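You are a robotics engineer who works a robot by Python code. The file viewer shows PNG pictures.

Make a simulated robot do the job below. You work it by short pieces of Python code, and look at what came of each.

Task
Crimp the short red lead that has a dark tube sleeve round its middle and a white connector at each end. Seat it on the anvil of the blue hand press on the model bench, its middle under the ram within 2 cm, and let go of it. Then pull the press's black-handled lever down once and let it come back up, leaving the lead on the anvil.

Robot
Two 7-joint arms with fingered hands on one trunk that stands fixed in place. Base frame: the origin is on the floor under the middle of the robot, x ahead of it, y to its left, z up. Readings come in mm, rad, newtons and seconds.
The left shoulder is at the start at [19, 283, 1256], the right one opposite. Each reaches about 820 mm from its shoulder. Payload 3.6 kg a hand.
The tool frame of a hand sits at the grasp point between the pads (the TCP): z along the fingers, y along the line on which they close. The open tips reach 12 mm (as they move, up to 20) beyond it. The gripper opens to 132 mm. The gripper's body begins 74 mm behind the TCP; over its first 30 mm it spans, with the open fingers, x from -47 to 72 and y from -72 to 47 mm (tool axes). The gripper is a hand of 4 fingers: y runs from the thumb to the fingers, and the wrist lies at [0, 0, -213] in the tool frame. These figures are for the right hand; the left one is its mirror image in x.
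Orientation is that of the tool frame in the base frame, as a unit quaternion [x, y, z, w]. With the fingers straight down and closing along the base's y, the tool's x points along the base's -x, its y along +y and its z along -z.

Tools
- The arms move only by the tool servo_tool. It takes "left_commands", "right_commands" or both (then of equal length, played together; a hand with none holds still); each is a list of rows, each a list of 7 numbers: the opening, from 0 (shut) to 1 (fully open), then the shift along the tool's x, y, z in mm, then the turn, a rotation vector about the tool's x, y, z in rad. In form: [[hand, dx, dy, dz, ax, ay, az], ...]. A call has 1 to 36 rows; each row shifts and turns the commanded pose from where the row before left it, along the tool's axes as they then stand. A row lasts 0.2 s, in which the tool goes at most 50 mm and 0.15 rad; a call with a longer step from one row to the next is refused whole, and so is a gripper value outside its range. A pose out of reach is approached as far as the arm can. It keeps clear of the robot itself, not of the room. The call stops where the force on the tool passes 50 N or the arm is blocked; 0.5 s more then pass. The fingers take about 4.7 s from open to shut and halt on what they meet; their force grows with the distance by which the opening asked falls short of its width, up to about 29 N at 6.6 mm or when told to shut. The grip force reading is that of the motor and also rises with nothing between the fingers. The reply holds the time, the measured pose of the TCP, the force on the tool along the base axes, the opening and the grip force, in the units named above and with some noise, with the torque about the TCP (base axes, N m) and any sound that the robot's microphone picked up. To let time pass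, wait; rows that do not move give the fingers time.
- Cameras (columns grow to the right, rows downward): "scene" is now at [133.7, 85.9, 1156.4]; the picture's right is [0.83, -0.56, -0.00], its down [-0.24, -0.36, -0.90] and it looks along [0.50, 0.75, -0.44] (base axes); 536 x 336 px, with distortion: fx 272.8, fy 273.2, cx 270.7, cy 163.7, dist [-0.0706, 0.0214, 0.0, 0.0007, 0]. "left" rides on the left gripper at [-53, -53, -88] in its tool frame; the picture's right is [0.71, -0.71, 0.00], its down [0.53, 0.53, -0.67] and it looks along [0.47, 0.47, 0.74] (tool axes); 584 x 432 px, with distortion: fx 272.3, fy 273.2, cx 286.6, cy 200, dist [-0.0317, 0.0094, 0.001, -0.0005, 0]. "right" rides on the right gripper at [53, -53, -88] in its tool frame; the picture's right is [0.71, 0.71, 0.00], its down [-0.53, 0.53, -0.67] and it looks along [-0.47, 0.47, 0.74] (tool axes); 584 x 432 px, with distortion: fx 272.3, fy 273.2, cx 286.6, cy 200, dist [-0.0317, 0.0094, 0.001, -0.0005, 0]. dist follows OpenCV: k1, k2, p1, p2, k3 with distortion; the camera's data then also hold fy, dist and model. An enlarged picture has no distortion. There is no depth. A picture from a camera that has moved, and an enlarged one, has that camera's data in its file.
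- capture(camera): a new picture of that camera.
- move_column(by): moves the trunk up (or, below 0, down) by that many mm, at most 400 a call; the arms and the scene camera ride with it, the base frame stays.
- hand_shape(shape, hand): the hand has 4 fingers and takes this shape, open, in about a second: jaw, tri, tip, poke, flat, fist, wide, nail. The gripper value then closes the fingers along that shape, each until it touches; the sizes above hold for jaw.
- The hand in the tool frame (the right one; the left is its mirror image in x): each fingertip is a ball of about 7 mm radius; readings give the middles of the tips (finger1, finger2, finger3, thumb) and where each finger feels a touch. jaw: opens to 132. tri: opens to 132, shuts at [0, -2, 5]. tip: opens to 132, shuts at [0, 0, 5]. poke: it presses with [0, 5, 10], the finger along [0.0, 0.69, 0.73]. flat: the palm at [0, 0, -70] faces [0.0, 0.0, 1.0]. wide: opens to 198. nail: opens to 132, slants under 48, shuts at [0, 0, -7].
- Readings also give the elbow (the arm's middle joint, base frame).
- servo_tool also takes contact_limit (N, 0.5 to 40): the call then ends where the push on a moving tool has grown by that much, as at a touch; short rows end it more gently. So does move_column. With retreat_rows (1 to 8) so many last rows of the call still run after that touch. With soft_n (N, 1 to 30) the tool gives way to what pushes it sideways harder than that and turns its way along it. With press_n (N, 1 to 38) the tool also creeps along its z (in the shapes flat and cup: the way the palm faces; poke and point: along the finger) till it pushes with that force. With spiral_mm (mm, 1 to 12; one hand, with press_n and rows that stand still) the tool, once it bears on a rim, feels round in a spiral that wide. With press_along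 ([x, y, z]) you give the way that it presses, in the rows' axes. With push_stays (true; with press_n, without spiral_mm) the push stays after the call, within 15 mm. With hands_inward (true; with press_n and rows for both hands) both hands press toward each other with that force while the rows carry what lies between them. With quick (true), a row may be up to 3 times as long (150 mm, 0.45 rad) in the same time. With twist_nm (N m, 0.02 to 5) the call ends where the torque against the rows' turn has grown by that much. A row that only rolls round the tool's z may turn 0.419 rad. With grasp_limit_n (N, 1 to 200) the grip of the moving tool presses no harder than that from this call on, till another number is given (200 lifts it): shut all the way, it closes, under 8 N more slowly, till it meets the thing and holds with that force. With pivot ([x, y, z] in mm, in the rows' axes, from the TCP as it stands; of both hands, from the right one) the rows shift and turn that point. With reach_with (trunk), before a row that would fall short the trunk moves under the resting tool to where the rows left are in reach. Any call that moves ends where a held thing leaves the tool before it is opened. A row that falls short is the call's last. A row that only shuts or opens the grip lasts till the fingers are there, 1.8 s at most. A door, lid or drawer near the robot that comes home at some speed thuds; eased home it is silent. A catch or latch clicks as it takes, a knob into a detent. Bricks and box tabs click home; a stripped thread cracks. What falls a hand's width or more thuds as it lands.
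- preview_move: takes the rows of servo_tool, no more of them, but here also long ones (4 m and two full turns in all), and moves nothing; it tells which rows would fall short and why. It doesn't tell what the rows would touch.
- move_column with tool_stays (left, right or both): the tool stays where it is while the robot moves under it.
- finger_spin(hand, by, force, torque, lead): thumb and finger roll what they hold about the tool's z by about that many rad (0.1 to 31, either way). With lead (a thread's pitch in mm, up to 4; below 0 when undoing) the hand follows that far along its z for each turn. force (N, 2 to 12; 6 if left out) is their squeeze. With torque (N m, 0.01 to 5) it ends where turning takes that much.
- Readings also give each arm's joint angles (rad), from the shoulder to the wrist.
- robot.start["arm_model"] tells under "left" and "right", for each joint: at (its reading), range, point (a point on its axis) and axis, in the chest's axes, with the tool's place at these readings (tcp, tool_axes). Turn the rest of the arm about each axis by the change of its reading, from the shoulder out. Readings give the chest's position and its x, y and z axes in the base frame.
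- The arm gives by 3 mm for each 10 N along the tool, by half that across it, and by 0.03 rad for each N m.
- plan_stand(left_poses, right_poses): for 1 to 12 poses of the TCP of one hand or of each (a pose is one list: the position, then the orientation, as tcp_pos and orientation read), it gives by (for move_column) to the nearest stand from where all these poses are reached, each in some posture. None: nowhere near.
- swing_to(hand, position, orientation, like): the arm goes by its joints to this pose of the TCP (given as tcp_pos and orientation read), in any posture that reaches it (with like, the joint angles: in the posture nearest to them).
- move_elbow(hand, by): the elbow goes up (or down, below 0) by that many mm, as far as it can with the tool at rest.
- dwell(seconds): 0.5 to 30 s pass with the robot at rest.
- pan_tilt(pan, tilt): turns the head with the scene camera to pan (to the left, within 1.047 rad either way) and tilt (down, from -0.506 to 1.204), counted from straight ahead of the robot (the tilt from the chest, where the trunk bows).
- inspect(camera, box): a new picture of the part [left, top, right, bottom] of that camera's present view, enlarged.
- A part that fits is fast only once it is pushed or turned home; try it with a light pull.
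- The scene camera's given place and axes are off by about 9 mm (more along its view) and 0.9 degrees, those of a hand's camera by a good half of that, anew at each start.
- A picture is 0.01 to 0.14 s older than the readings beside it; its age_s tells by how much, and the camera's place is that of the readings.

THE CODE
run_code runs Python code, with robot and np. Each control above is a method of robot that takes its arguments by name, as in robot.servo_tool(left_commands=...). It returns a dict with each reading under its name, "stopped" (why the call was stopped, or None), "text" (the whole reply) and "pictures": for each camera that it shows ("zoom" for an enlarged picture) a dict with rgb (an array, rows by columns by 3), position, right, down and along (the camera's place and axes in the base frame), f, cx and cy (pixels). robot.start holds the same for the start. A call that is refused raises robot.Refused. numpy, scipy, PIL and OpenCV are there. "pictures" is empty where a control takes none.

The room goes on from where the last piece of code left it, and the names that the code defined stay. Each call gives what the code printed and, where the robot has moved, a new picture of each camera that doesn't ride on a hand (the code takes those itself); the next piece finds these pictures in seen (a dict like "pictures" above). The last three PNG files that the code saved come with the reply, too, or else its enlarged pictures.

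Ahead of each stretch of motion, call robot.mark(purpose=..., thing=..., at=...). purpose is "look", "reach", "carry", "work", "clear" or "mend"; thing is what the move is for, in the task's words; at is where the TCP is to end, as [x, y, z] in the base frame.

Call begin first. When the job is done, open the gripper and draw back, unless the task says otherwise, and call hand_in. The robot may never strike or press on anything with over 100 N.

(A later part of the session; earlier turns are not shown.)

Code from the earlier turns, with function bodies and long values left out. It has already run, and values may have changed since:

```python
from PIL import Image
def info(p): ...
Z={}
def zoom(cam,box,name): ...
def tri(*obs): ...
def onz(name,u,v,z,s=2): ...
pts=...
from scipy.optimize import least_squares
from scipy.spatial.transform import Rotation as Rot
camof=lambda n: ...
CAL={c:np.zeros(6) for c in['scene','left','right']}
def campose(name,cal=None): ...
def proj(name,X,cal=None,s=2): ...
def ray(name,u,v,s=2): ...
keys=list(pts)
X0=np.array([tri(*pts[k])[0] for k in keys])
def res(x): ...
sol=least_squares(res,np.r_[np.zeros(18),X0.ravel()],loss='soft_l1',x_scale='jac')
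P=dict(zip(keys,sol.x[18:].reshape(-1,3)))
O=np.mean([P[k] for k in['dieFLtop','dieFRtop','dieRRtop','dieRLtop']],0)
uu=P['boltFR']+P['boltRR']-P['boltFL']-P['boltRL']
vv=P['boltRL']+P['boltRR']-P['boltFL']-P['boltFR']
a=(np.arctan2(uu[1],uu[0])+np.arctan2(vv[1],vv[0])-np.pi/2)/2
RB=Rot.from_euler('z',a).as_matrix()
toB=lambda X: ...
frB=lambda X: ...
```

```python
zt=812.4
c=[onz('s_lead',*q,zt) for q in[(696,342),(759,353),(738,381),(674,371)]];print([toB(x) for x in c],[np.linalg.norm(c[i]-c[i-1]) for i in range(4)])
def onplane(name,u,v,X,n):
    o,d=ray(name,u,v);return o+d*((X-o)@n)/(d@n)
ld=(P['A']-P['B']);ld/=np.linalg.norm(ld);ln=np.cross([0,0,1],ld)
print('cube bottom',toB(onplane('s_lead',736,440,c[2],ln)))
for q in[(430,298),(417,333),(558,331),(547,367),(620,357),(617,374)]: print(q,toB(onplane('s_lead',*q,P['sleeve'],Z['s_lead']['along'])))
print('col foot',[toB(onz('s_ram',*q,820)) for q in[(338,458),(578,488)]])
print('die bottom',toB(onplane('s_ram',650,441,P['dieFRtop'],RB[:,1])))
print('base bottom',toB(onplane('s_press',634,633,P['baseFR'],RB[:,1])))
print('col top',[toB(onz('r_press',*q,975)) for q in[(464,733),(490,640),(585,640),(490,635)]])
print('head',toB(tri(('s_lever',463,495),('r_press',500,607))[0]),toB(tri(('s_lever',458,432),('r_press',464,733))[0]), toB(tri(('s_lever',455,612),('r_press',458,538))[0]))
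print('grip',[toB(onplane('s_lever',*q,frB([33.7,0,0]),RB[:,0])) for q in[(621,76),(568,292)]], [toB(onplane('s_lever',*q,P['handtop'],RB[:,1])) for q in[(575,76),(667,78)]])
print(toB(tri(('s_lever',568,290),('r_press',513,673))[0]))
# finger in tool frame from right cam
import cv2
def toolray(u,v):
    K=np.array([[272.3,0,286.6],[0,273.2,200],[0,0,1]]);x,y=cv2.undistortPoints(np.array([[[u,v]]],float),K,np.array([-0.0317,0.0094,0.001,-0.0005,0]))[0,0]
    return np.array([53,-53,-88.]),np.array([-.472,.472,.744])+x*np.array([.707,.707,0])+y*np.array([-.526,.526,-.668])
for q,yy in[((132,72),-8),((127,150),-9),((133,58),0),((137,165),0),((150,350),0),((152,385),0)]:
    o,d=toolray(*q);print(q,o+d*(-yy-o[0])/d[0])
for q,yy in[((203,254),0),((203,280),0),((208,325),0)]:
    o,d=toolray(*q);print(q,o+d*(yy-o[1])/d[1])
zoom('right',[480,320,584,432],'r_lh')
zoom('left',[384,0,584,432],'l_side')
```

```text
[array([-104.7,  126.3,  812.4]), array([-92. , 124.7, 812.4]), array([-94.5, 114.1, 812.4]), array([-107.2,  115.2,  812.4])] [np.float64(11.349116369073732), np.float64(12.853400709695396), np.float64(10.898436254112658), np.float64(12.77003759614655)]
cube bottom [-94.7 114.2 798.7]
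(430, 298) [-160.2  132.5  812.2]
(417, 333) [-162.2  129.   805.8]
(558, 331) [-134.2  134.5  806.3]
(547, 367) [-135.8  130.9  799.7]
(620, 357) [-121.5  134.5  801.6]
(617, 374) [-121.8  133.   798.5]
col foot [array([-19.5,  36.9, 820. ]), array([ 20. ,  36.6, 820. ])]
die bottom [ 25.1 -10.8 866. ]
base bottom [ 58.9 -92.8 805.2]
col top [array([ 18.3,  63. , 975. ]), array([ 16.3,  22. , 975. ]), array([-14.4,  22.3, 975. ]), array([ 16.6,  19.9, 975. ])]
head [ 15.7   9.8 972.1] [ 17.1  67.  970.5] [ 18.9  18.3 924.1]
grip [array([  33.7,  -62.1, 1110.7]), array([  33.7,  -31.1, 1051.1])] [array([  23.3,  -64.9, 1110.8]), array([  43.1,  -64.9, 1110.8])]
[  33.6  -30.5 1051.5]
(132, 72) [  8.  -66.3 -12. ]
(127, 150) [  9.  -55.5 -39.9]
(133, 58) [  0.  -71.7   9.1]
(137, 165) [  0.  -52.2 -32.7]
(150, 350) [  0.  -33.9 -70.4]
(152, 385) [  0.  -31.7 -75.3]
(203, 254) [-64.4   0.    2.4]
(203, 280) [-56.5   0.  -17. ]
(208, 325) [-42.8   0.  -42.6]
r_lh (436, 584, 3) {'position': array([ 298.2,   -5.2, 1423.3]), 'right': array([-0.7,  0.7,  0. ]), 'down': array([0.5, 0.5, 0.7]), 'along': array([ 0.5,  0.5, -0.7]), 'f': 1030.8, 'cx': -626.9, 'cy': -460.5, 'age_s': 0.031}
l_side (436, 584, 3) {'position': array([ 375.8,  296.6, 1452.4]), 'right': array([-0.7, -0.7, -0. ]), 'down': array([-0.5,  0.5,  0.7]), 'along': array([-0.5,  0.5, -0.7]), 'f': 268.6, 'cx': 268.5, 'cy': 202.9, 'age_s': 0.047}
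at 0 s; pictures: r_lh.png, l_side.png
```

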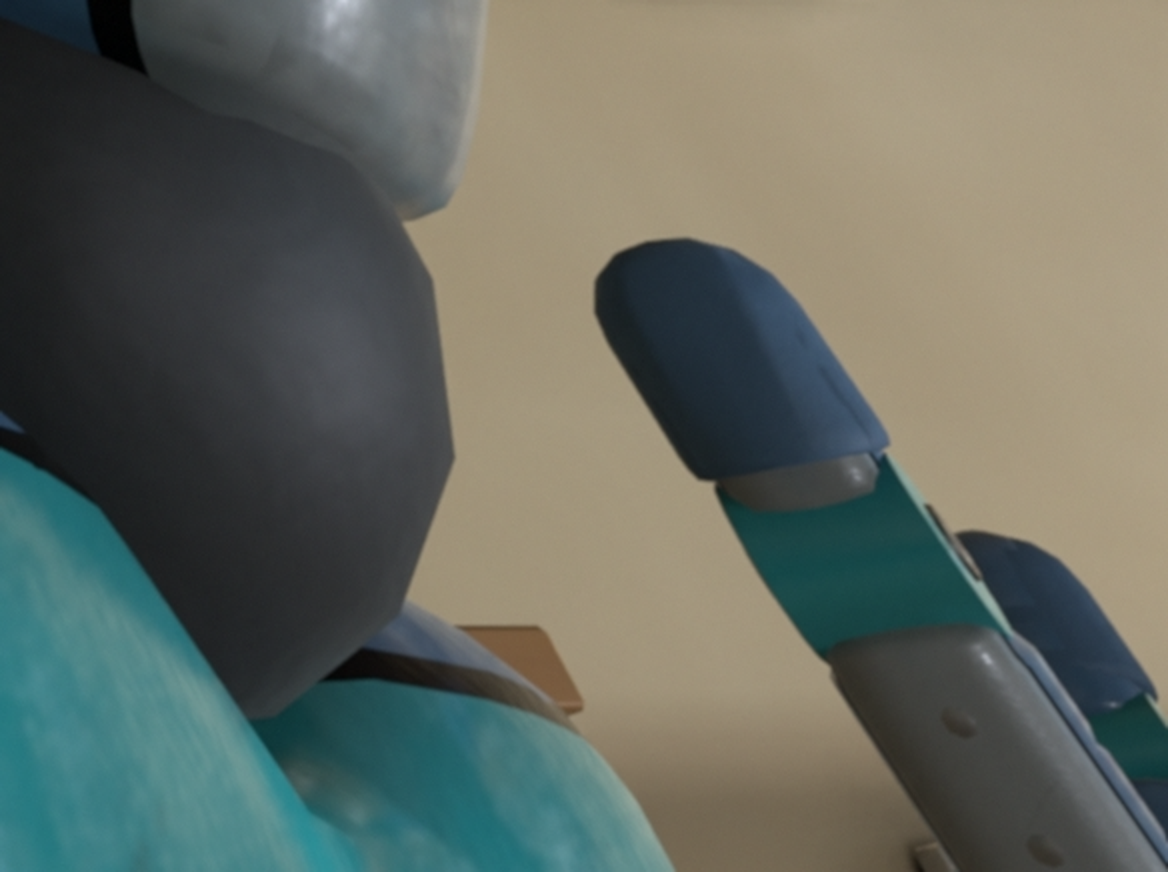

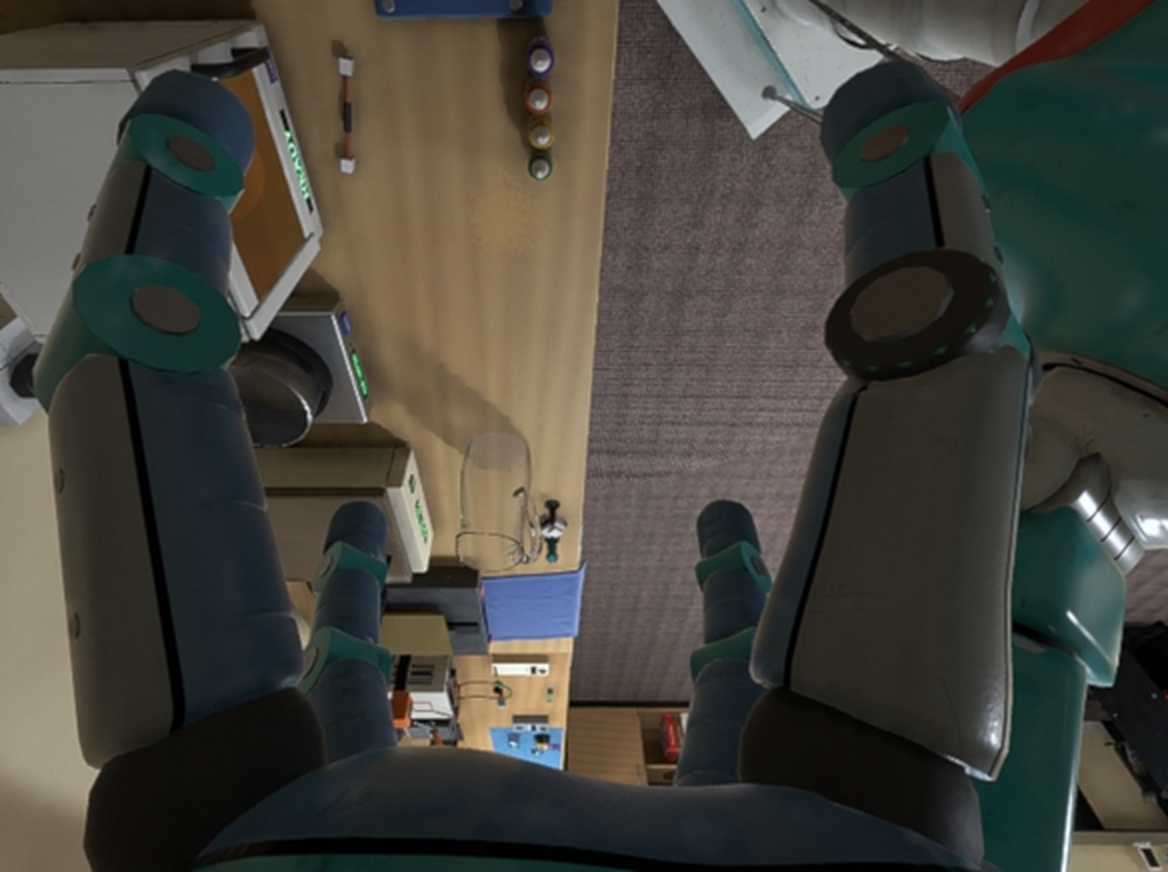

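```python
from scipy.spatial.transform import Slerp
from scipy.interpolate import CubicSpline, PchipInterpolator
S=dict(robot.start)
def pose(h='left'): return np.array(S[h+'_tcp_pos'],float),Rot.from_quat(S[h+'_orientation']).as_matrix()
UP=np.array([0,0,1.])
def Rgrip(e,phi):
    e=np.array([e[0],e[1],0.]);e/=np.linalg.norm(e);n=np.cross(UP,e);ph=np.radians(phi)
    m=n*np.cos(ph)+UP*np.sin(ph);x=-(e+m)/2**.5;y=(-e+m)/2**.5
    return np.array([x,y,np.cross(x,y)]).T
def rows_from(poses,start=None):
    p,R=start or pose();rows=[]
    for q,Q,w in poses:
        rows.append([float(np.clip(w/132,0,1))]+[float(x) for x in R.T@(q-p)]+[float(x) for x in Rot.from_matrix(R.T@Q).as_rotvec()]);p,R=q,Q
    return rows
def path(way,n,start=None,w0=None,ease=True):
    p,R=start or pose();w0=way[0][2] if w0 is None else w0
    ps=np.array([p]+[w[0] for w in way]);Rs=Rot.from_matrix([R]+[w[1] for w in way]);ws=[w0]+[w[2] for w in way]
    d=np.maximum(np.linalg.norm(np.diff(ps,axis=0),axis=1),[(Rs[i].inv()*Rs[i+1]).magnitude()*150 for i in range(len(way))])+1e-3
    s=np.r_[0,np.cumsum(d)];s/=s[-1];t=np.arange(1,n+1)/n
    if ease:t=.25*t+.75*(3*t**2-2*t**3)
    t=np.clip(t,0,1)
    return list(zip(PchipInterpolator(s,ps)(t),Slerp(s,Rs)(t).as_matrix(),np.interp(t,s,ws)))
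def upd(r):
    S.update({k:v for k,v in r.items() if k!='pictures'})
    print('\n'.join(l for l in r['text'].split('\n') if not l.startswith('right_')));print('TCP press axes',toB(S['left_tcp_pos']));return r
def go(poses,start=None,**kw): return upd(robot.servo_tool(left_commands=rows_from(poses,start),**kw))
R1=Rgrip(ld,10);p1=frB([-154,108,875])
pl=path([(p1,R1,36)],19,w0=132)
Rp=Rgrip(RB[:,0],42)
more=[(frB([-149,131,815]),R1,20),(frB([-130,10,880]),Rgrip(ld,20),20),(frB([0,-50,850]),Rp,20),(frB([0,-7,836]),Rp,20)]
print(robot.preview_move(left_commands=rows_from(pl+more))['text'])
```

```text
left hand would fall short: row 16, 17, 18, 19, 20, 21, 22, 23 (row 16: joint 1, 2 at its end (1 is at the shoulder); short by 15.0 mm and 0.0 rad; another posture of the arm reaches the last pose; with reach_with the robot looks for a place from which the rows are in reach)
left fingertips at the last pose, as now bent (base frame): [[490.0, 351.0, 868.0], [417.0, 423.0, 868.0], [363.0, 368.0, 799.0], [437.0, 296.0, 799.0]]
at 0 s; pictures: scene
```

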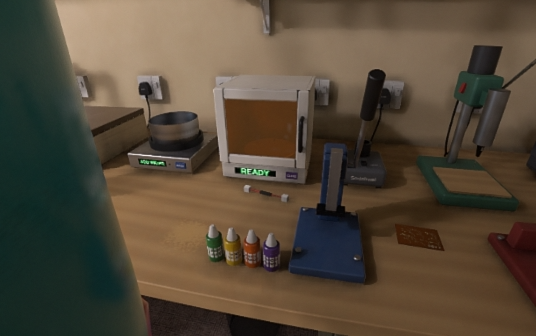

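```python
AM=robot.start['arm_model']
def fk(q,h='left',dz=0,chest=None):
    m=AM[h];R=np.eye(3);t=np.zeros(3);ps=[];ax=[]
    for i in range(7):
        a=np.array(m['axis'][i]);a/=np.linalg.norm(a);p=np.array(m['point'][i])
        ps.append(R@p+t);ax.append(R@a)
        Ri=cv2.Rodrigues(a*(q[i]-m['at'][i]))[0];t=t+R@(p-Ri@p);R=R@Ri
    C=np.array(S['chest axes']).T;c=np.array(S['chest position'])+[0,0,dz]
    return C@(R@np.array(m['tcp'])+t)+c,C@R@np.array(m['tool_axes']).T,np.array(ps)@C.T+c,np.array(ax)@C.T
def ik(q,p,R,h='left',dz=0,it=40,cen=0.03):
    q=np.array(q,float);lo,hi=np.array(AM[h]['range']).T
    for k in range(it):
        t,T,ps,ax=fk(q,h,dz);e=np.r_[(p-t)/300,cv2.Rodrigues(R@T.T)[0].ravel()]
        J=np.vstack([np.cross(ax,t-ps).T/300,ax.T]);Ji=J.T@np.linalg.inv(J@J.T+1e-3*np.eye(6))
        x=(2*q-lo-hi)/(hi-lo);dq=Ji@e-(np.eye(7)-Ji@J)@(cen*x**7*(k<it-5));dq*=min(1,.3/(np.abs(dq).max()+1e-9));q=np.clip(q+dq,lo+.02,hi-.02)
    t,T,ps,ax=fk(q,h,dz)
    return q,np.linalg.norm(p-t)+300*np.linalg.norm(cv2.Rodrigues(R@T.T)[0]),ps
q0=S['left_joint angles'];print(fk(q0)[:3])
np.set_printoptions(precision=2)
for dz in[0,-100,-200,-300]:
    print('dz',dz);q=q0
    for i,(p,R,w) in enumerate(pl+more):
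        if p[2]>1365+dz: continue
        q,e,ps=ik(q,p,R,dz=dz)
        if i>=18: print(q,round(e,1),toB(ps[3]),toB(ps[5]))
```

```text
(array([ 322.9,  348.4, 1366.9]), array([[-1., -0.,  0.],
       [-0.,  1.,  0.],
       [-0.,  0., -1.]]), array([[  21.7,  214.5, 1255.9],
       [  19.7,  282.5, 1256. ],
       [  25.6,  339.3, 1330.1],
       [  65.1,  460.3, 1510.1],
       [ 150.4,  435.7, 1548.4],
       [ 322.7,  348.3, 1579.8],
       [ 322.8,  348.4, 1524.8]]))
dz 0
[-1.13  2.55  0.26  1.57 -0.64  0.23 -1.89] 208.5 [-253.98  -72.49 1393.64] [-150.27   88.37 1176.48]
[-1.13  2.55  0.32  1.46 -0.33  0.18 -2.2 ] 373.4 [-252.42  -72.73 1394.28] [-137.23  110.24 1201.82]
[-1.13  2.55  0.29  2.05  0.45 -0.46 -2.92] 142.2 [-253.17  -72.61 1393.96] [-140.23  -40.77 1129.35]
[-1.13  2.55  0.64  2.19  0.56 -1.25 -2.3 ] 471.9 [-244.8   -74.8  1399.05] [ -63.98 -101.08 1174.54]
[-1.13  2.55  0.59  2.07  0.52 -1.13 -2.35] 475.3 [-245.84  -74.41 1398.2 ] [ -66.23  -64.1  1171.43]
dz -100
[-1.08  2.42  0.32  1.67 -1.06  0.55 -1.61] 0.0 [-292.22  -77.29 1296.07] [-162.58   72.03 1084.67]
[-1.13  2.55  0.27  1.49 -0.6   0.37 -1.95] 146.1 [-253.72  -72.53 1293.74] [-149.94  105.27 1090.25]
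[-0.81  2.55 -0.03  2.22  0.67 -0.28 -2.98] 89.5 [-268.43  -99.24 1340.77] [-176.1   -56.67 1069.74]
[-1.13  2.55  0.78  2.24  0.8  -1.27 -2.65] 270.3 [-242.08  -76.06 1301.71] [ -43.62 -128.96 1097.73]
[-1.13  2.55  0.71  2.12  0.76 -1.15 -2.72] 270.9 [-243.35  -75.42 1300.38] [ -44.85  -90.   1090.2 ]
dz -200
[-0.7   2.23  0.3   1.73 -1.15  0.92 -1.59] 0.0 [-352.89 -103.81 1213.73] [-162.58   72.03 1084.67]
[-1.02  2.38  0.36  1.59 -0.99  0.7  -1.71] 0.0 [-302.04  -82.03 1202.35] [-157.58   95.03 1024.67]
[-0.2   2.3  -0.1   2.29 -1.6   0.77 -0.94] 0.0 [-364.13 -139.74 1254.35] [-146.9   -60.85 1080.06]
[-1.13  2.55  0.99  2.3  -2.09  1.39  0.16] 99.0 [-238.78  -78.34 1206.29] [ -20.1  -164.44 1037.3 ]
[-1.13  2.55  0.89  2.19 -2.15  1.27  0.08] 91.4 [-240.13  -77.27 1204.15] [ -19.09 -125.1  1023.48]
dz -300
[-0.41  2.15  0.33  1.67 -1.14  1.27 -1.63] 0.0 [-377.86 -118.63 1117.76] [-162.58   72.03 1084.67]
[-0.69  2.26  0.35  1.59 -1.06  1.03 -1.7 ] 0.0 [-343.58 -104.61 1121.31] [-157.58   95.03 1024.67]
[-0.01  1.78  0.36  2.21 -1.53  1.6  -1.12] 0.0 [-427.82 -108.42 1028.97] [-146.89  -60.85 1080.06]
[-0.9   2.55  1.04  2.31 -1.8   1.44 -0.09] 12.6 [-244.51 -102.04 1146.18] [  -3.66 -187.9  1010.51]
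[-0.91  2.55  0.94  2.21 -1.88  1.34 -0.18] 1.6 [-244.79  -98.67 1141.37] [  -0.5  -148.93  994.46]
at 0 s; pictures: none, as the robot has not moved
```

```python
HUB=np.array([33.7,31,945.])
def Rlever(al,side=1,beta=0,gam=0,k=0,L=160):
    al,beta,gam=np.radians([al,beta,gam]);a=np.array([0,-np.sin(al),np.cos(al)]);t=np.array([0,-np.cos(al),-np.sin(al)]);u=np.array([side,0,0.])
    z=np.cos(beta)*(np.cos(gam)*u+np.sin(gam)*t)-np.sin(beta)*a
    e=a-z*(a@z);e/=np.linalg.norm(e);e=Rot.from_rotvec(z*k*np.pi/2).apply(e);m=np.cross(e,z)
    x=-(e+m)/2**.5;y=(-e+m)/2**.5
    return frB(HUB+L*a),RB@np.array([x,y,np.cross(x,y)]).T
rng=np.random.default_rng(0)
def sols(p,R,h,dz,n=10):
    lo,hi=np.array(AM[h]['range']).T;out=[]
    for i in range(n):
        q,e,ps=ik(rng.uniform(lo,hi),p,R,h,dz,it=60,cen=.15)
        if e<2: out.append((np.minimum(q-lo,hi-q).min(),q,ps))
    return sorted(out,key=lambda x:-x[0])
for dz in[0,-100,-200,-300,-380]:
    print('dz',dz)
    for nm,(p,R) in dict(pick=more[0][:2],place=more[3][:2],lev30=Rlever(30),lev110=Rlever(110)).items():
        s=sols(p,R,'left',dz)
        for x in s[:2]: print('  ',nm,round(x[0],2),x[1],toB(x[2][3]).round())
pq=lambda p,R:[float(x) for x in np.r_[p,Rot.from_matrix(R).as_quat()]]
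print(robot.plan_stand(left_poses=[pq(*m[:2]) for m in more]+[pq(*Rlever(30)),pq(*Rlever(110))])['text'])
```

```text
dz 0
   pick 0.88 [ 0.37  1.21 -0.75  1.4  -1.98  1.03 -1.55] [-357.  -75. 1148.]
   pick 0.64 [ 0.21  0.99 -0.31  1.39 -2.22  1.26 -1.7 ] [-355. -107. 1088.]
   place 0.44 [ 0.09  0.45 -0.46  1.89 -0.27 -1.57  2.1 ] [-280. -219.  972.]
   place 0.39 [ 0.22  0.65 -0.69  1.89 -0.1  -1.61  2.35] [-289. -160. 1007.]
   lev30 0.41 [-0.17  0.54  0.24  2.11 -1.36  0.82 -2.31] [-370. -246.  991.]
   lev30 0.4 [-0.09  0.28  0.42  2.11 -1.53  1.11 -2.27] [-305. -277.  958.]
   lev110 0.77 [ 0.44  1.15 -1.55  1.75  1.15  0.91  0.16] [-345.  -80. 1124.]
   lev110 0.37 [-0.27 -0.03  0.35  1.72  1.68 -1.21 -1.24] [-277. -386.  948.]
dz -100
   pick 0.88 [ 1.12  1.55 -1.69  1.62  1.54 -0.81  1.71] [-344.  -47. 1195.]
   pick 0.83 [ 1.15  1.55 -1.73  1.62  1.55 -0.8   1.71] [-342.  -47. 1197.]
   place 0.35 [ 0.09 -0.05 -0.03  2.13 -0.57 -1.64  1.42] [-183. -319.  847.]
   place 0.33 [ 0.09 -0.07 -0.02  2.13 -0.58 -1.63  1.4 ] [-180. -322.  848.]
   lev30 0.26 [-0.16  1.71 -0.2   2.25 -2.02 -0.39 -1.  ] [-441. -111. 1191.]
   lev30 0.26 [-0.13  0.93  0.24  2.26 -1.31  0.56 -1.96] [-419. -168.  974.]
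   lev110 0.44 [-0.35  0.7  -0.15  2.07 -0.91  0.46  1.94] [-429. -262.  923.]
   lev110 0.43 [-0.15  1.15 -0.61  2.08  0.64  0.37  0.57] [-439. -154. 1014.]
dz -200
   pick 0.71 [ 1.48  1.69 -1.86  1.72 -1.48  0.99 -1.5 ] [-364.  -67. 1147.]
   pick 0.51 [ 0.31  1.41 -0.25  1.69  1.31 -1.5   1.6 ] [-392.  -75. 1014.]
   place 0.2 [ 1.58  1.22 -1.85  2.32 -2.28  1.56 -0.01] [-220.  -27. 1136.]
   place 0.2 [ 1.56  1.22 -1.82  2.32 -2.29  1.57 -0.02] [-222.  -26. 1132.]
   lev30 0.27 [-0.79  1.77  0.72  2.24  0.89  0.26  2.65] [-452. -132. 1131.]
   lev30 0.21 [ 0.11  0.94  0.43  2.3  -1.48  0.8  -1.53] [-378. -122.  886.]
   lev110 0.18 [-0.34  0.88 -0.03  2.34  1.9  -0.33 -0.61] [-449. -220.  863.]
   lev110 0.17 [-0.3   1.16 -0.2   2.34  0.04  0.12  1.34] [-462. -170.  928.]
dz -300
   pick 0.74 [ 1.66  1.78 -1.77  1.72  1.73 -1.27  1.57] [-381.  -84. 1067.]
   pick 0.73 [ 1.62  1.78 -1.72  1.72  1.73 -1.28  1.58] [-382.  -84. 1065.]
   place 0.16 [ 1.38  1.33 -1.24  2.35  1.05 -1.84  2.84] [-261.  -27. 1021.]
   place 0.16 [ 1.91  1.33 -1.87  2.35 -2.01  1.56 -0.16] [-248.  -50. 1105.]
   lev30 0.34 [-0.36  1.7   0.73  2.17 -0.57  0.28 -1.96] [-450. -123. 1012.]
   lev30 0.33 [-0.18  1.64  0.6   2.18 -0.8   0.33 -1.75] [-445. -115.  991.]
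dz -380
   pick 0.36 [ 1.02  1.73 -0.76  1.62 -1.45  1.65 -1.59] [-382.  -76.  961.]
   pick 0.35 [-0.55  2.22  0.44  1.51  2.07 -1.3   1.42] [-357. -114. 1047.]
   place 0.21 [ 1.96  1.41 -1.65  2.3  -1.82  1.69 -0.35] [-272.  -60. 1038.]
   place 0.2 [ 2.03  1.41 -1.73  2.3   1.33 -1.66  2.8 ] [-272.  -64. 1047.]
   lev30 0.42 [ 0.85  0.91  0.5   2.09  1.53 -1.39  1.99] [-234.  -33.  800.]
   lev30 0.29 [-0.42  1.82  0.97  2.02  2.57 -0.4   1.36] [-435. -124.  971.]
by: -100.0
at 0 s; pictures: scene
```

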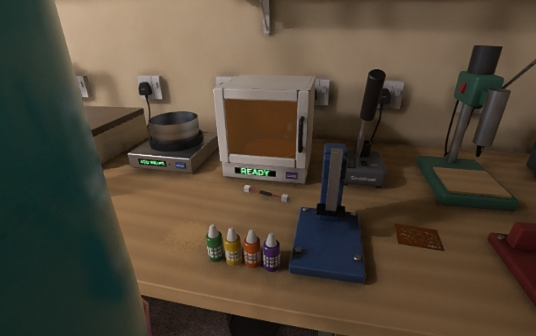

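```python
pS=frB([-150,45,1080])
for seed in([0.37,1.21,-0.75,1.4,-1.98,1.03,-1.55],[0.9,1.4,-1.3,1.4,-1.8,0.9,-1.5]):
    q=ik(seed,*more[0][:2])[0]
    for t in np.linspace(0,1,8): q=ik(q,more[0][0]*(1-t)+pS*t,R1)[0]
    qS=q;print('qS',qS)
    for t in np.linspace(0,1,7):
        p,R,ps,_=fk(np.array(q0)*(1-t)+qS*t);print('   ',toB(p).round(),(R[:,2]@RB),toB(ps[3]).round())
    seq=path([(p1,R1,36)]+more,30,start=(pS,R1))
    for i,(p,R,w) in enumerate(seq):
        q,e,ps=ik(q,p,R,it=12)
        if i%3==2:print(toB(p).round(),q,round(e,1),toB(ps[3]).round())
    seq=path([(frB([-20,-60,900]),Rp,30),(frB([-70,-49,1084]),Rlever(30,k=1)[1],60)]+[(*Rlever(a,k=1),20) for a in(30,50,70,90,110)],30,start=more[3][:2])
    print()
    for i,(p,R,w) in enumerate(seq):
        q,e,ps=ik(q,p,R,it=12)
        if i%3==2:print(toB(p).round(),q,round(e,1),toB(ps[3]).round())
```

```text
qS [ 0.48  1.89 -0.58  2.08 -1.5   1.24 -1.3 ]
    [ -66.  -86. 1367.] [ 0.  0. -1.] [-328. -187. 1510.]
    [-101.  -35. 1334.] [ 0.01  0.07 -1.  ] [-358. -177. 1491.]
    [-133.    5. 1293.] [ 0.01  0.11 -0.99] [-382. -166. 1467.]
    [-156.   33. 1244.] [ 0.01  0.14 -0.99] [-401. -153. 1440.]
    [-167.   49. 1189.] [ 0.01  0.16 -0.99] [-413. -138. 1411.]
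    [-165.   53. 1134.] [ 0.01  0.17 -0.99] [-419. -123. 1381.]
    [-150.   45. 1080.] [ 0.04  0.17 -0.98] [-417. -106. 1351.]
[-152.   52. 1053.] [ 0.44  1.84 -0.61  2.06 -1.56  1.21 -1.29] 0.0 [-415. -100. 1336.]
[-155.   66. 1005.] [ 0.4   1.74 -0.66  1.99 -1.68  1.16 -1.3 ] 0.0 [-412.  -89. 1304.]
[-155.   86.  941.] [ 0.38  1.58 -0.73  1.85 -1.81  1.11 -1.34] 0.0 [-402.  -77. 1256.]
[-154.  111.  868.] [ 0.39  1.39 -0.81  1.62 -1.91  1.04 -1.43] 0.0 [-380.  -71. 1200.]
[-149.  122.  821.] [ 0.4   1.28 -0.86  1.49 -1.99  0.96 -1.45] 0.0 [-364.  -71. 1168.]
[-143.   35.  872.] [ 0.26  1.47 -0.82  2.02 -2.27  1.02 -0.96] 0.0 [-405.  -84. 1214.]
[-90. -21. 875.] [ 0.3   1.26 -0.88  2.22 -2.65  1.38 -0.63] 0.0 [-377.  -83. 1153.]
[-20. -52. 859.] [ 0.57  0.98 -1.21  2.13 -2.84  1.67 -0.32] 16.1 [-282.  -70. 1104.]
[  3. -39. 845.] [ 0.81  0.91 -1.51  1.99 -2.83  1.65 -0.09] 0.0 [-224.  -52. 1127.]
[ -0.  -7. 836.] [ 0.89  0.95 -1.6   1.91 -2.79  1.52 -0.06] 0.0 [-220.  -43. 1148.]

[ -9. -33. 861.] [ 0.96  0.97 -1.67  2.06 -2.75  1.61  0.03] 0.0 [-215.  -36. 1167.]
[-21. -61. 904.] [ 1.06  1.01 -1.75  2.26 -2.71  1.73  0.11] 0.0 [-211.  -29. 1194.]
[-35. -64. 964.] [ 1.62  0.74 -2.55  2.49 -2.84  1.78  0.59] 52.5 [ -90.  -48. 1300.]
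[ -55.  -57. 1035.] [ 1.81  0.25 -2.55  2.49 -2.84  1.99  1.03] 324.1 [  37. -152. 1315.]
[ -69.  -50. 1081.] [ 1.7  -0.38 -2.55  2.49 -2.57  1.99  1.81] 744.7 [  92. -315. 1220.]
[  -1.  -42. 1084.] [ 1.76 -0.38 -2.55  2.49 -2.48  1.99  1.85] 743.3 [  95. -319. 1235.]
[  34.  -91. 1049.] [ 1.88 -0.38 -2.55  2.49 -2.84  1.99  1.09] 631.8 [  98. -329. 1264.]
[  34. -124.  980.] [ 1.69 -0.38 -2.55  2.49 -2.84  1.99  0.38] 608.5 [  92. -314. 1217.]
[  34. -127.  922.] [ 1.57 -0.38 -2.55  2.36 -2.84  1.99 -0.09] 608.9 [  85. -309. 1189.]
[  34. -119.  890.] [ 1.51 -0.38 -2.55  2.26 -2.84  1.99 -0.33] 621.1 [  80. -307. 1174.]
qS [ 1.01  1.9  -1.14  2.1  -1.51  1.22 -1.29]
    [ -66.  -86. 1367.] [ 0.  0. -1.] [-328. -187. 1510.]
    [-114.  -30. 1340.] [ 0.03  0.09 -1.  ] [-367. -185. 1492.]
    [-155.   13. 1299.] [ 0.03  0.13 -0.99] [-397. -178. 1466.]
    [-180.   41. 1247.] [ 0.03  0.16 -0.99] [-418. -165. 1437.]
    [-187.   55. 1189.] [ 0.03  0.16 -0.99] [-428. -148. 1407.]
    [-175.   56. 1131.] [ 0.03  0.16 -0.99] [-426. -128. 1380.]
    [-150.   45. 1080.] [ 0.04  0.17 -0.98] [-415. -107. 1359.]
[-152.   52. 1053.] [ 0.96  1.87 -1.17  2.08 -1.56  1.15 -1.29] 0.0 [-411. -100. 1351.]
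[-155.   66. 1005.] [ 0.89  1.8  -1.23  2.01 -1.65  1.05 -1.29] 0.0 [-401.  -87. 1331.]
[-155.   86.  941.] [ 0.82  1.67 -1.29  1.87 -1.74  0.95 -1.3 ] 0.0 [-384.  -69. 1297.]
[-154.  111.  868.] [ 0.75  1.49 -1.33  1.63 -1.78  0.84 -1.36] 0.0 [-358.  -53. 1248.]
[-149.  122.  821.] [ 0.71  1.37 -1.36  1.5  -1.85  0.75 -1.35] 0.0 [-341.  -49. 1215.]
[-143.   35.  872.] [ 0.66  1.56 -1.34  2.04 -2.28  0.87 -0.81] 0.0 [-380.  -64. 1257.]
[-90. -21. 875.] [ 0.64  1.37 -1.31  2.23 -2.62  1.26 -0.41] 0.0 [-348.  -53. 1205.]
[-20. -52. 859.] [ 0.72  1.01 -1.4   2.13 -2.81  1.63 -0.19] 0.0 [-263.  -52. 1133.]
[  3. -39. 845.] [ 0.83  0.91 -1.53  1.99 -2.82  1.64 -0.07] 0.0 [-220.  -50. 1132.]
[ -0.  -7. 836.] [ 0.91  0.94 -1.63  1.91 -2.78  1.51 -0.04] 0.0 [-217.  -41. 1152.]

[ -9. -33. 861.] [ 0.98  0.97 -1.7   2.06 -2.74  1.6   0.04] 0.0 [-212.  -35. 1170.]
[-21. -61. 904.] [ 1.08  1.   -1.76  2.26 -2.71  1.72  0.12] 0.0 [-208.  -28. 1197.]
[-35. -64. 964.] [ 1.62  0.74 -2.55  2.49 -2.84  1.78  0.59] 52.1 [ -90.  -48. 1300.]
[ -55.  -57. 1035.] [ 1.81  0.25 -2.55  2.49 -2.84  1.99  1.03] 324.2 [  37. -152. 1315.]
[ -69.  -50. 1081.] [ 1.7  -0.38 -2.55  2.49 -2.57  1.99  1.81] 744.7 [  92. -315. 1220.]
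[  -1.  -42. 1084.] [ 1.76 -0.38 -2.55  2.49 -2.48  1.99  1.85] 743.3 [  95. -319. 1235.]
[  34.  -91. 1049.] [ 1.88 -0.38 -2.55  2.49 -2.84  1.99  1.09] 631.8 [  98. -329. 1264.]
[  34. -124.  980.] [ 1.69 -0.38 -2.55  2.49 -2.84  1.99  0.38] 608.5 [  92. -314. 1217.]
[  34. -127.  922.] [ 1.57 -0.38 -2.55  2.36 -2.84  1.99 -0.09] 608.9 [  85. -309. 1189.]
[  34. -119.  890.] [ 1.51 -0.38 -2.55  2.26 -2.84  1.99 -0.33] 621.1 [  80. -307. 1174.]
at 0 s; pictures: none, as the robot has not moved
```

```python
def scan(q,p,R,h='left',dz=0,step=.12,n=25):
    lo,hi=np.array(AM[h]['range']).T;out=[]
    q,e,ps=ik(q,p,R,h,dz,it=60,cen=.1)
    if e>2:return out
    for sg in(1,-1):
        qq=q.copy();prev=None
        for i in range(n):
            t,T,ps,ax=fk(qq,h,dz);J=np.vstack([np.cross(ax,t-ps).T/300,ax.T]);v=np.linalg.svd(J)[2][-1]
            v=v*np.sign(v[0])*sg if prev is None else v*np.sign(v@prev);prev=v
            out.append((np.minimum(qq-lo,hi-qq).min(),qq,ps))
            qq,e,ps=ik(qq+step*v,p,R,h,dz,it=4,cen=0)
            if e>2 or np.minimum(qq-lo,hi-qq).min()<.03:break
    return out
qp=[0.91,0.94,-1.63,1.91,-2.78,1.51,-0.04]
for dz in(0,-60,-120):
  for yaw in(0,-13):
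    e=Rot.from_euler('z',yaw,degrees=True).apply(RB[:,0])
    for v,z in((-7,836),(-55,855)):
        s=scan(qp,frB([0,v,z]),Rgrip(e,42),dz=dz)
        if s:
            b=max(s,key=lambda x:x[0]);print(dz,yaw,v,round(b[0],2),b[1],toB(b[2][3]).round())
print()
for dz in(0,-80):
  for beta in(0,25,45):
    for gam in(0,25):
      for al in(30,70,110):
        s=sols(*Rlever(al,beta=beta,gam=gam),'left',dz,n=3)
        if s:
            s=scan(s[0][1],*Rlever(al,beta=beta,gam=gam),dz=dz,step=.25,n=14);s=[x for x in s if x[2][3][2]>1000]
        if s:
            b=max(s,key=lambda x:x[0]+.3*min(abs(x[1][5]),1));print(dz,beta,gam,al,round(b[0],2),b[1],toB(b[2][3]).round(),toB(b[2][5]).round())
```

```text
0 0 -7 0.29 [ 1.35  0.79 -2.22  1.9  -2.57  1.3   0.37] [-123.  -37. 1231.]
0 0 -55 0.32 [ 1.36  0.75 -2.19  2.04 -2.54  1.45  0.45] [-110.  -42. 1231.]
0 -13 -7 0.11 [ 1.46  0.74 -2.45  1.96 -2.76  1.17  0.46] [-102.  -42. 1255.]
0 -13 -55 0.15 [ 1.49  0.7  -2.42  2.11 -2.71  1.33  0.51] [ -87.  -49. 1258.]
-60 0 -7 0.36 [ 1.49  0.9  -2.21  2.06 -2.5   1.34  0.33] [-137.  -30. 1219.]
-60 0 -55 0.31 [ 1.52  0.83 -2.19  2.2  -2.45  1.48  0.43] [-116.  -37. 1224.]
-60 -13 -7 0.16 [ 1.57  0.9  -2.38  2.13 -2.7   1.22  0.33] [-135.  -32. 1240.]
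-60 -13 -55 0.2 [ 1.56  0.87 -2.31  2.27 -2.66  1.4   0.36] [-126.  -34. 1236.]
-120 0 -7 0.32 [ 1.64  0.99 -2.21  2.19 -2.4   1.36  0.27] [-154.  -32. 1209.]
-120 0 -55 0.2 [ 1.82  0.82 -2.34  2.32 -2.3   1.36  0.5 ] [ -99.  -57. 1246.]
-120 -13 -7 0.25 [ 1.66  1.06 -2.29  2.26 -2.61  1.27  0.17] [-176.  -29. 1216.]
-120 -13 -55 0.12 [ 1.82  0.89 -2.42  2.4  -2.54  1.32  0.4 ] [-120.  -51. 1249.]

0 0 0 30 0.41 [-0.19  0.64  0.18  2.1   1.87 -0.71  0.79] [-392. -231. 1010.] [-179.  -49. 1084.]
0 0 0 70 0.42 [-0.37  0.56 -0.03  2.1   1.98 -0.59 -0.29] [-411. -292. 1002.] [-179. -119. 1000.]
0 0 25 30 0.63 [ 0.04  0.77  0.19  1.89 -1.17  1.2  -2.31] [-360. -158. 1037.] [-159.   29. 1129.]
0 0 25 70 0.27 [ 1.39  1.52 -2.27  2.24 -1.65 -0.51 -2.3 ] [-328.  -44. 1315.] [-159.  -89. 1084.]
0 0 25 110 0.43 [-0.36  0.58 -0.19  2.08  1.08 -0.5  -0.27] [-411. -290. 1002.] [-159. -150.  975.]
0 25 0 30 0.14 [-0.13  0.74  0.17  2.37  1.04 -0.92  1.68] [-393. -199. 1028.] [-159.  -94. 1161.]
0 25 0 70 0.13 [ 1.17  1.18 -2.32  2.39  2.09  1.46  0.22] [-256.  -24. 1236.] [-159. -204. 1030.]
0 25 0 110 0.11 [ 0.43  0.97 -1.68  1.77 -1.58 -1.33  2.9 ] [-316.  -97. 1078.] [-159. -204.  859.]
0 25 25 30 0.05 [2.01 0.16 2.52 2.17 1.93 1.83 2.13] [  33. -172. 1379.] [-141.  -23. 1202.]
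0 25 25 110 0.41 [ 0.28  1.05 -1.4   2.1  -1.09 -1.09  2.25] [-356. -109. 1086.] [-141. -232.  936.]
0 45 0 70 0.04 [-0.19  0.76 -0.68  2.47 -0.7  -1.02  2.2 ] [-402. -226. 1019.] [-117. -261. 1051.]
0 45 25 30 0.22 [ 0.24  1.03  0.01  2.3  -1.93  1.4  -1.42] [-356.  -95. 1108.] [-103.  -69. 1246.]
0 45 25 110 0.57 [-0.06  0.7  -1.03  1.95 -1.35 -1.15  2.08] [-366. -218. 1001.] [-103. -283.  899.]
-80 0 0 30 0.28 [-0.19  1.06  0.14  2.23  2.06 -0.39  0.94] [-440. -161. 1026.] [-179.  -49. 1084.]
-80 0 25 30 0.55 [ 0.1   1.02  0.17  1.97 -0.99  1.05 -2.18] [-386. -116. 1021.] [-159.   29. 1129.]
-80 0 25 70 0.13 [ 1.7   1.73 -2.34  2.39  1.34  0.29  1.1 ] [-376.  -77. 1276.] [-159.  -89. 1084.]
-80 0 25 110 0.16 [ 0.67  1.48 -1.56  2.36 -0.9  -0.6   2.43] [-369.  -59. 1152.] [-159. -150.  975.]
-80 25 0 30 0.06 [-0.37  2.51 -0.16  2.42  2.06  0.66  1.72] [-309. -144. 1404.] [-159.  -94. 1161.]
-80 25 25 30 0.34 [ 0.18  1.19  0.17  2.17  1.71 -1.11  1.48] [-390.  -92. 1072.] [-141.  -23. 1202.]
-80 25 25 110 0.15 [ 1.23  0.95 -2.41  2.36 -0.8  -1.74  2.59] [-187.  -26. 1134.] [-141. -232.  936.]
-80 45 25 30 0.23 [ 0.44  1.24  0.01  2.28 -1.7   1.4  -1.3 ] [-355.  -61. 1103.] [-103.  -69. 1246.]
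-80 45 25 110 0.25 [ 0.57  0.93 -1.68  2.26  2.14  1.76 -1.03] [-279.  -80. 1007.] [-103. -283.  899.]
at 0 s; pictures: none, as the robot has not moved
```

```python
seq=path([(p1,R1,36)]+more,30,start=(pS,R1))
q=[1.15,0.88,-1.95,1.9,-2.65,1.4,0.2]
for p,R,w in seq[::-1]+[(pS,R1,0)]: q,e,ps=ik(q,p,R,it=12,cen=0)
qS=q;print(qS,e)
tr=[fk(np.array(q0)*(1-t)+qS*t) for t in np.linspace(0,1,9)]
for p,R,ps,_ in tr:print('   ',toB(p).round(),(R[:,2]@RB),toB(ps[3]).round())
assert max(toB(x[0])[1] for x in tr)<110
robot.mark(purpose='reach',thing='short red lead',at=[float(x) for x in P['sleeve']+[0,0,9]])
r=upd(robot.swing_to(hand='left',position=pq(pS,R1)[:3],orientation=pq(pS,R1)[3:],like=[float(x) for x in qS]))
print(robot.preview_move(left_commands=rows_from(path([(p1,R1,36)]+more,30)))['text'])
r=robot.capture(camera='left');Image.fromarray(r['pictures']['left']['rgb']).save('left.png')
r=robot.capture(camera='right');Image.fromarray(r['pictures']['right']['rgb']).save('right.png')
```

```text
[ 2.16  1.9  -2.35  2.09 -1.56  1.19 -1.3 ] 4.1382633578908315e-13
    [ -66.  -86. 1367.] [ 0.  0. -1.] [-328. -187. 1510.]
    [-124.  -32. 1359.] [ 0.05  0.1  -0.99] [-374. -198. 1496.]
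    [-177.    9. 1332.] [ 0.09  0.15 -0.99] [-412. -200. 1470.]
    [-211.   37. 1288.] [ 0.11  0.15 -0.98] [-438. -193. 1439.]
    [-222.   55. 1235.] [ 0.13  0.14 -0.98] [-452. -179. 1408.]
    [-212.   62. 1182.] [ 0.13  0.12 -0.98] [-452. -159. 1382.]
    [-189.   60. 1137.] [ 0.11  0.11 -0.99] [-443. -138. 1366.]
    [-166.   53. 1103.] [ 0.08  0.12 -0.99] [-428. -120. 1361.]
    [-150.   45. 1080.] [ 0.04  0.17 -0.98] [-411. -108. 1369.]
t: 5.5
left_tcp_pos: [354.6, 500.7, 1078.5]
left_orientation: [0.112, 0.99, 0.055, 0.069]
left_wrist_force: [0.6, -0.1, -0.4]
left_moment: [0.0, 0.01, 0.02]
left_gripper_width: 132.1
left_grasp_force: 0.1
left_shape: jaw
left_fingertips: [[-73.7, 0.0, 5.6], [0.2, 73.5, 5.5], [72.2, -0.1, 4.6], [-0.3, -73.0, 5.4]]
left_joint angles: [1.81, 1.906, -1.97, 2.105, -1.552, 1.203, -1.293]
left_elbow: [60.0, 573.8, 1362.2]
trunk travel left (down, up): [-531.0, 144.0]
chest position: [1.5, 1.0, 1255.1]
chest axes: [[1.0, 0.0001, -0.0065], [-0.0001, 1.0, -0.0001], [0.0065, 0.0001, 1.0]]
head pan, tilt: [0.979, 0.45]
TCP press axes [-150.28   45.15 1078.5 ]
every row is in reach
left fingertips at the last pose, as now bent (base frame): [[491.0, 351.0, 868.0], [417.0, 423.0, 868.0], [363.0, 369.0, 799.0], [437.0, 296.0, 799.0]]
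at 5 s; pictures: scene, left.png, right.png
```

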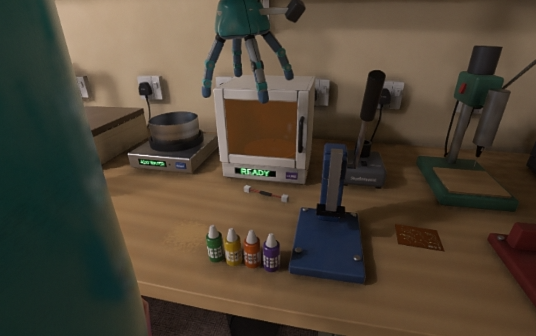

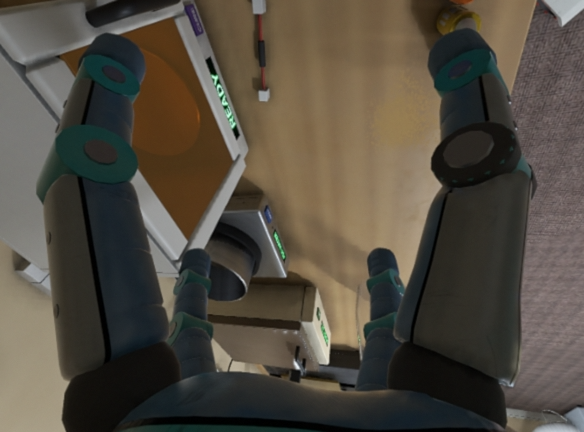

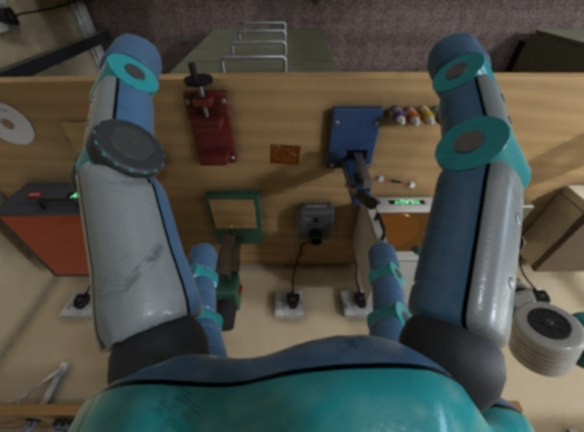

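```python
def tips():
    p,R=pose();return np.array(S['left_fingertips'])@R.T+p
T1=tips()
zoom('scene',[175,0,335,110],'s_h1');print(proj('s_h1',T1))
zoom('left',[170,0,330,120],'l2');print({k:proj('l2',P[k]) for k in['A','B','sleeve','dispTR','dispBR','dispTL','dispBL','cureTL']})
zoom('left',[160,120,370,290],'l2b');print({k:proj('l2b',P[k]) for k in['doorTL','doorBL','wash','dispTL','dispBL']})
```

```text
s_h1 (332, 536, 3) {'position': array([ 133.7,   86. , 1157.2]), 'right': array([ 0.83, -0.56, -0.  ]), 'down': array([-0.24, -0.36, -0.9 ]), 'along': array([ 0.5 ,  0.75, -0.44]), 'f': 788.0, 'cx': 315.4, 'cy': 487.2, 'age_s': 0.053}
[[748.29 473.87]
 [450.57 455.42]
 [268.98 569.47]
 [598.61 605.76]]
l2 (436, 584, 3) {'position': array([ 380.6,  428.1, 1166. ]), 'right': array([-0.83, -0.52, -0.17]), 'down': array([-0.49,  0.57,  0.66]), 'along': array([-0.25,  0.64, -0.73]), 'f': 962.6, 'cx': 423.8, 'cy': 719.2, 'age_s': 0.039}
{'A': array([633.48,  74.59]), 'B': array([674.93, 712.26]), 'sleeve': array([664.2 , 416.29]), 'dispTR': array([268.25, 448.95]), 'dispBR': array([301.47, 432.06]), 'dispTL': array([ 491.97, 1021.68]), 'dispBL': array([512.1 , 987.15]), 'cureTL': array([209.75, 283.39])}
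l2b (436, 584, 3) {'position': array([ 380.6,  428.1, 1166. ]), 'right': array([-0.83, -0.52, -0.17]), 'down': array([-0.49,  0.57,  0.66]), 'along': array([-0.25,  0.64, -0.73]), 'f': 695.3, 'cx': 347.7, 'cy': 205.7, 'age_s': 0.039}
{'doorTL': array([193.41, 793.75]), 'doorBL': array([482.92, 242.8 ]), 'wash': array([597.2 , 485.26]), 'dispTL': array([438.66, 110.54]), 'dispBL': array([453.2 ,  85.59])}
at 5 s; pictures: s_h1.png, l2.png, l2b.png
```

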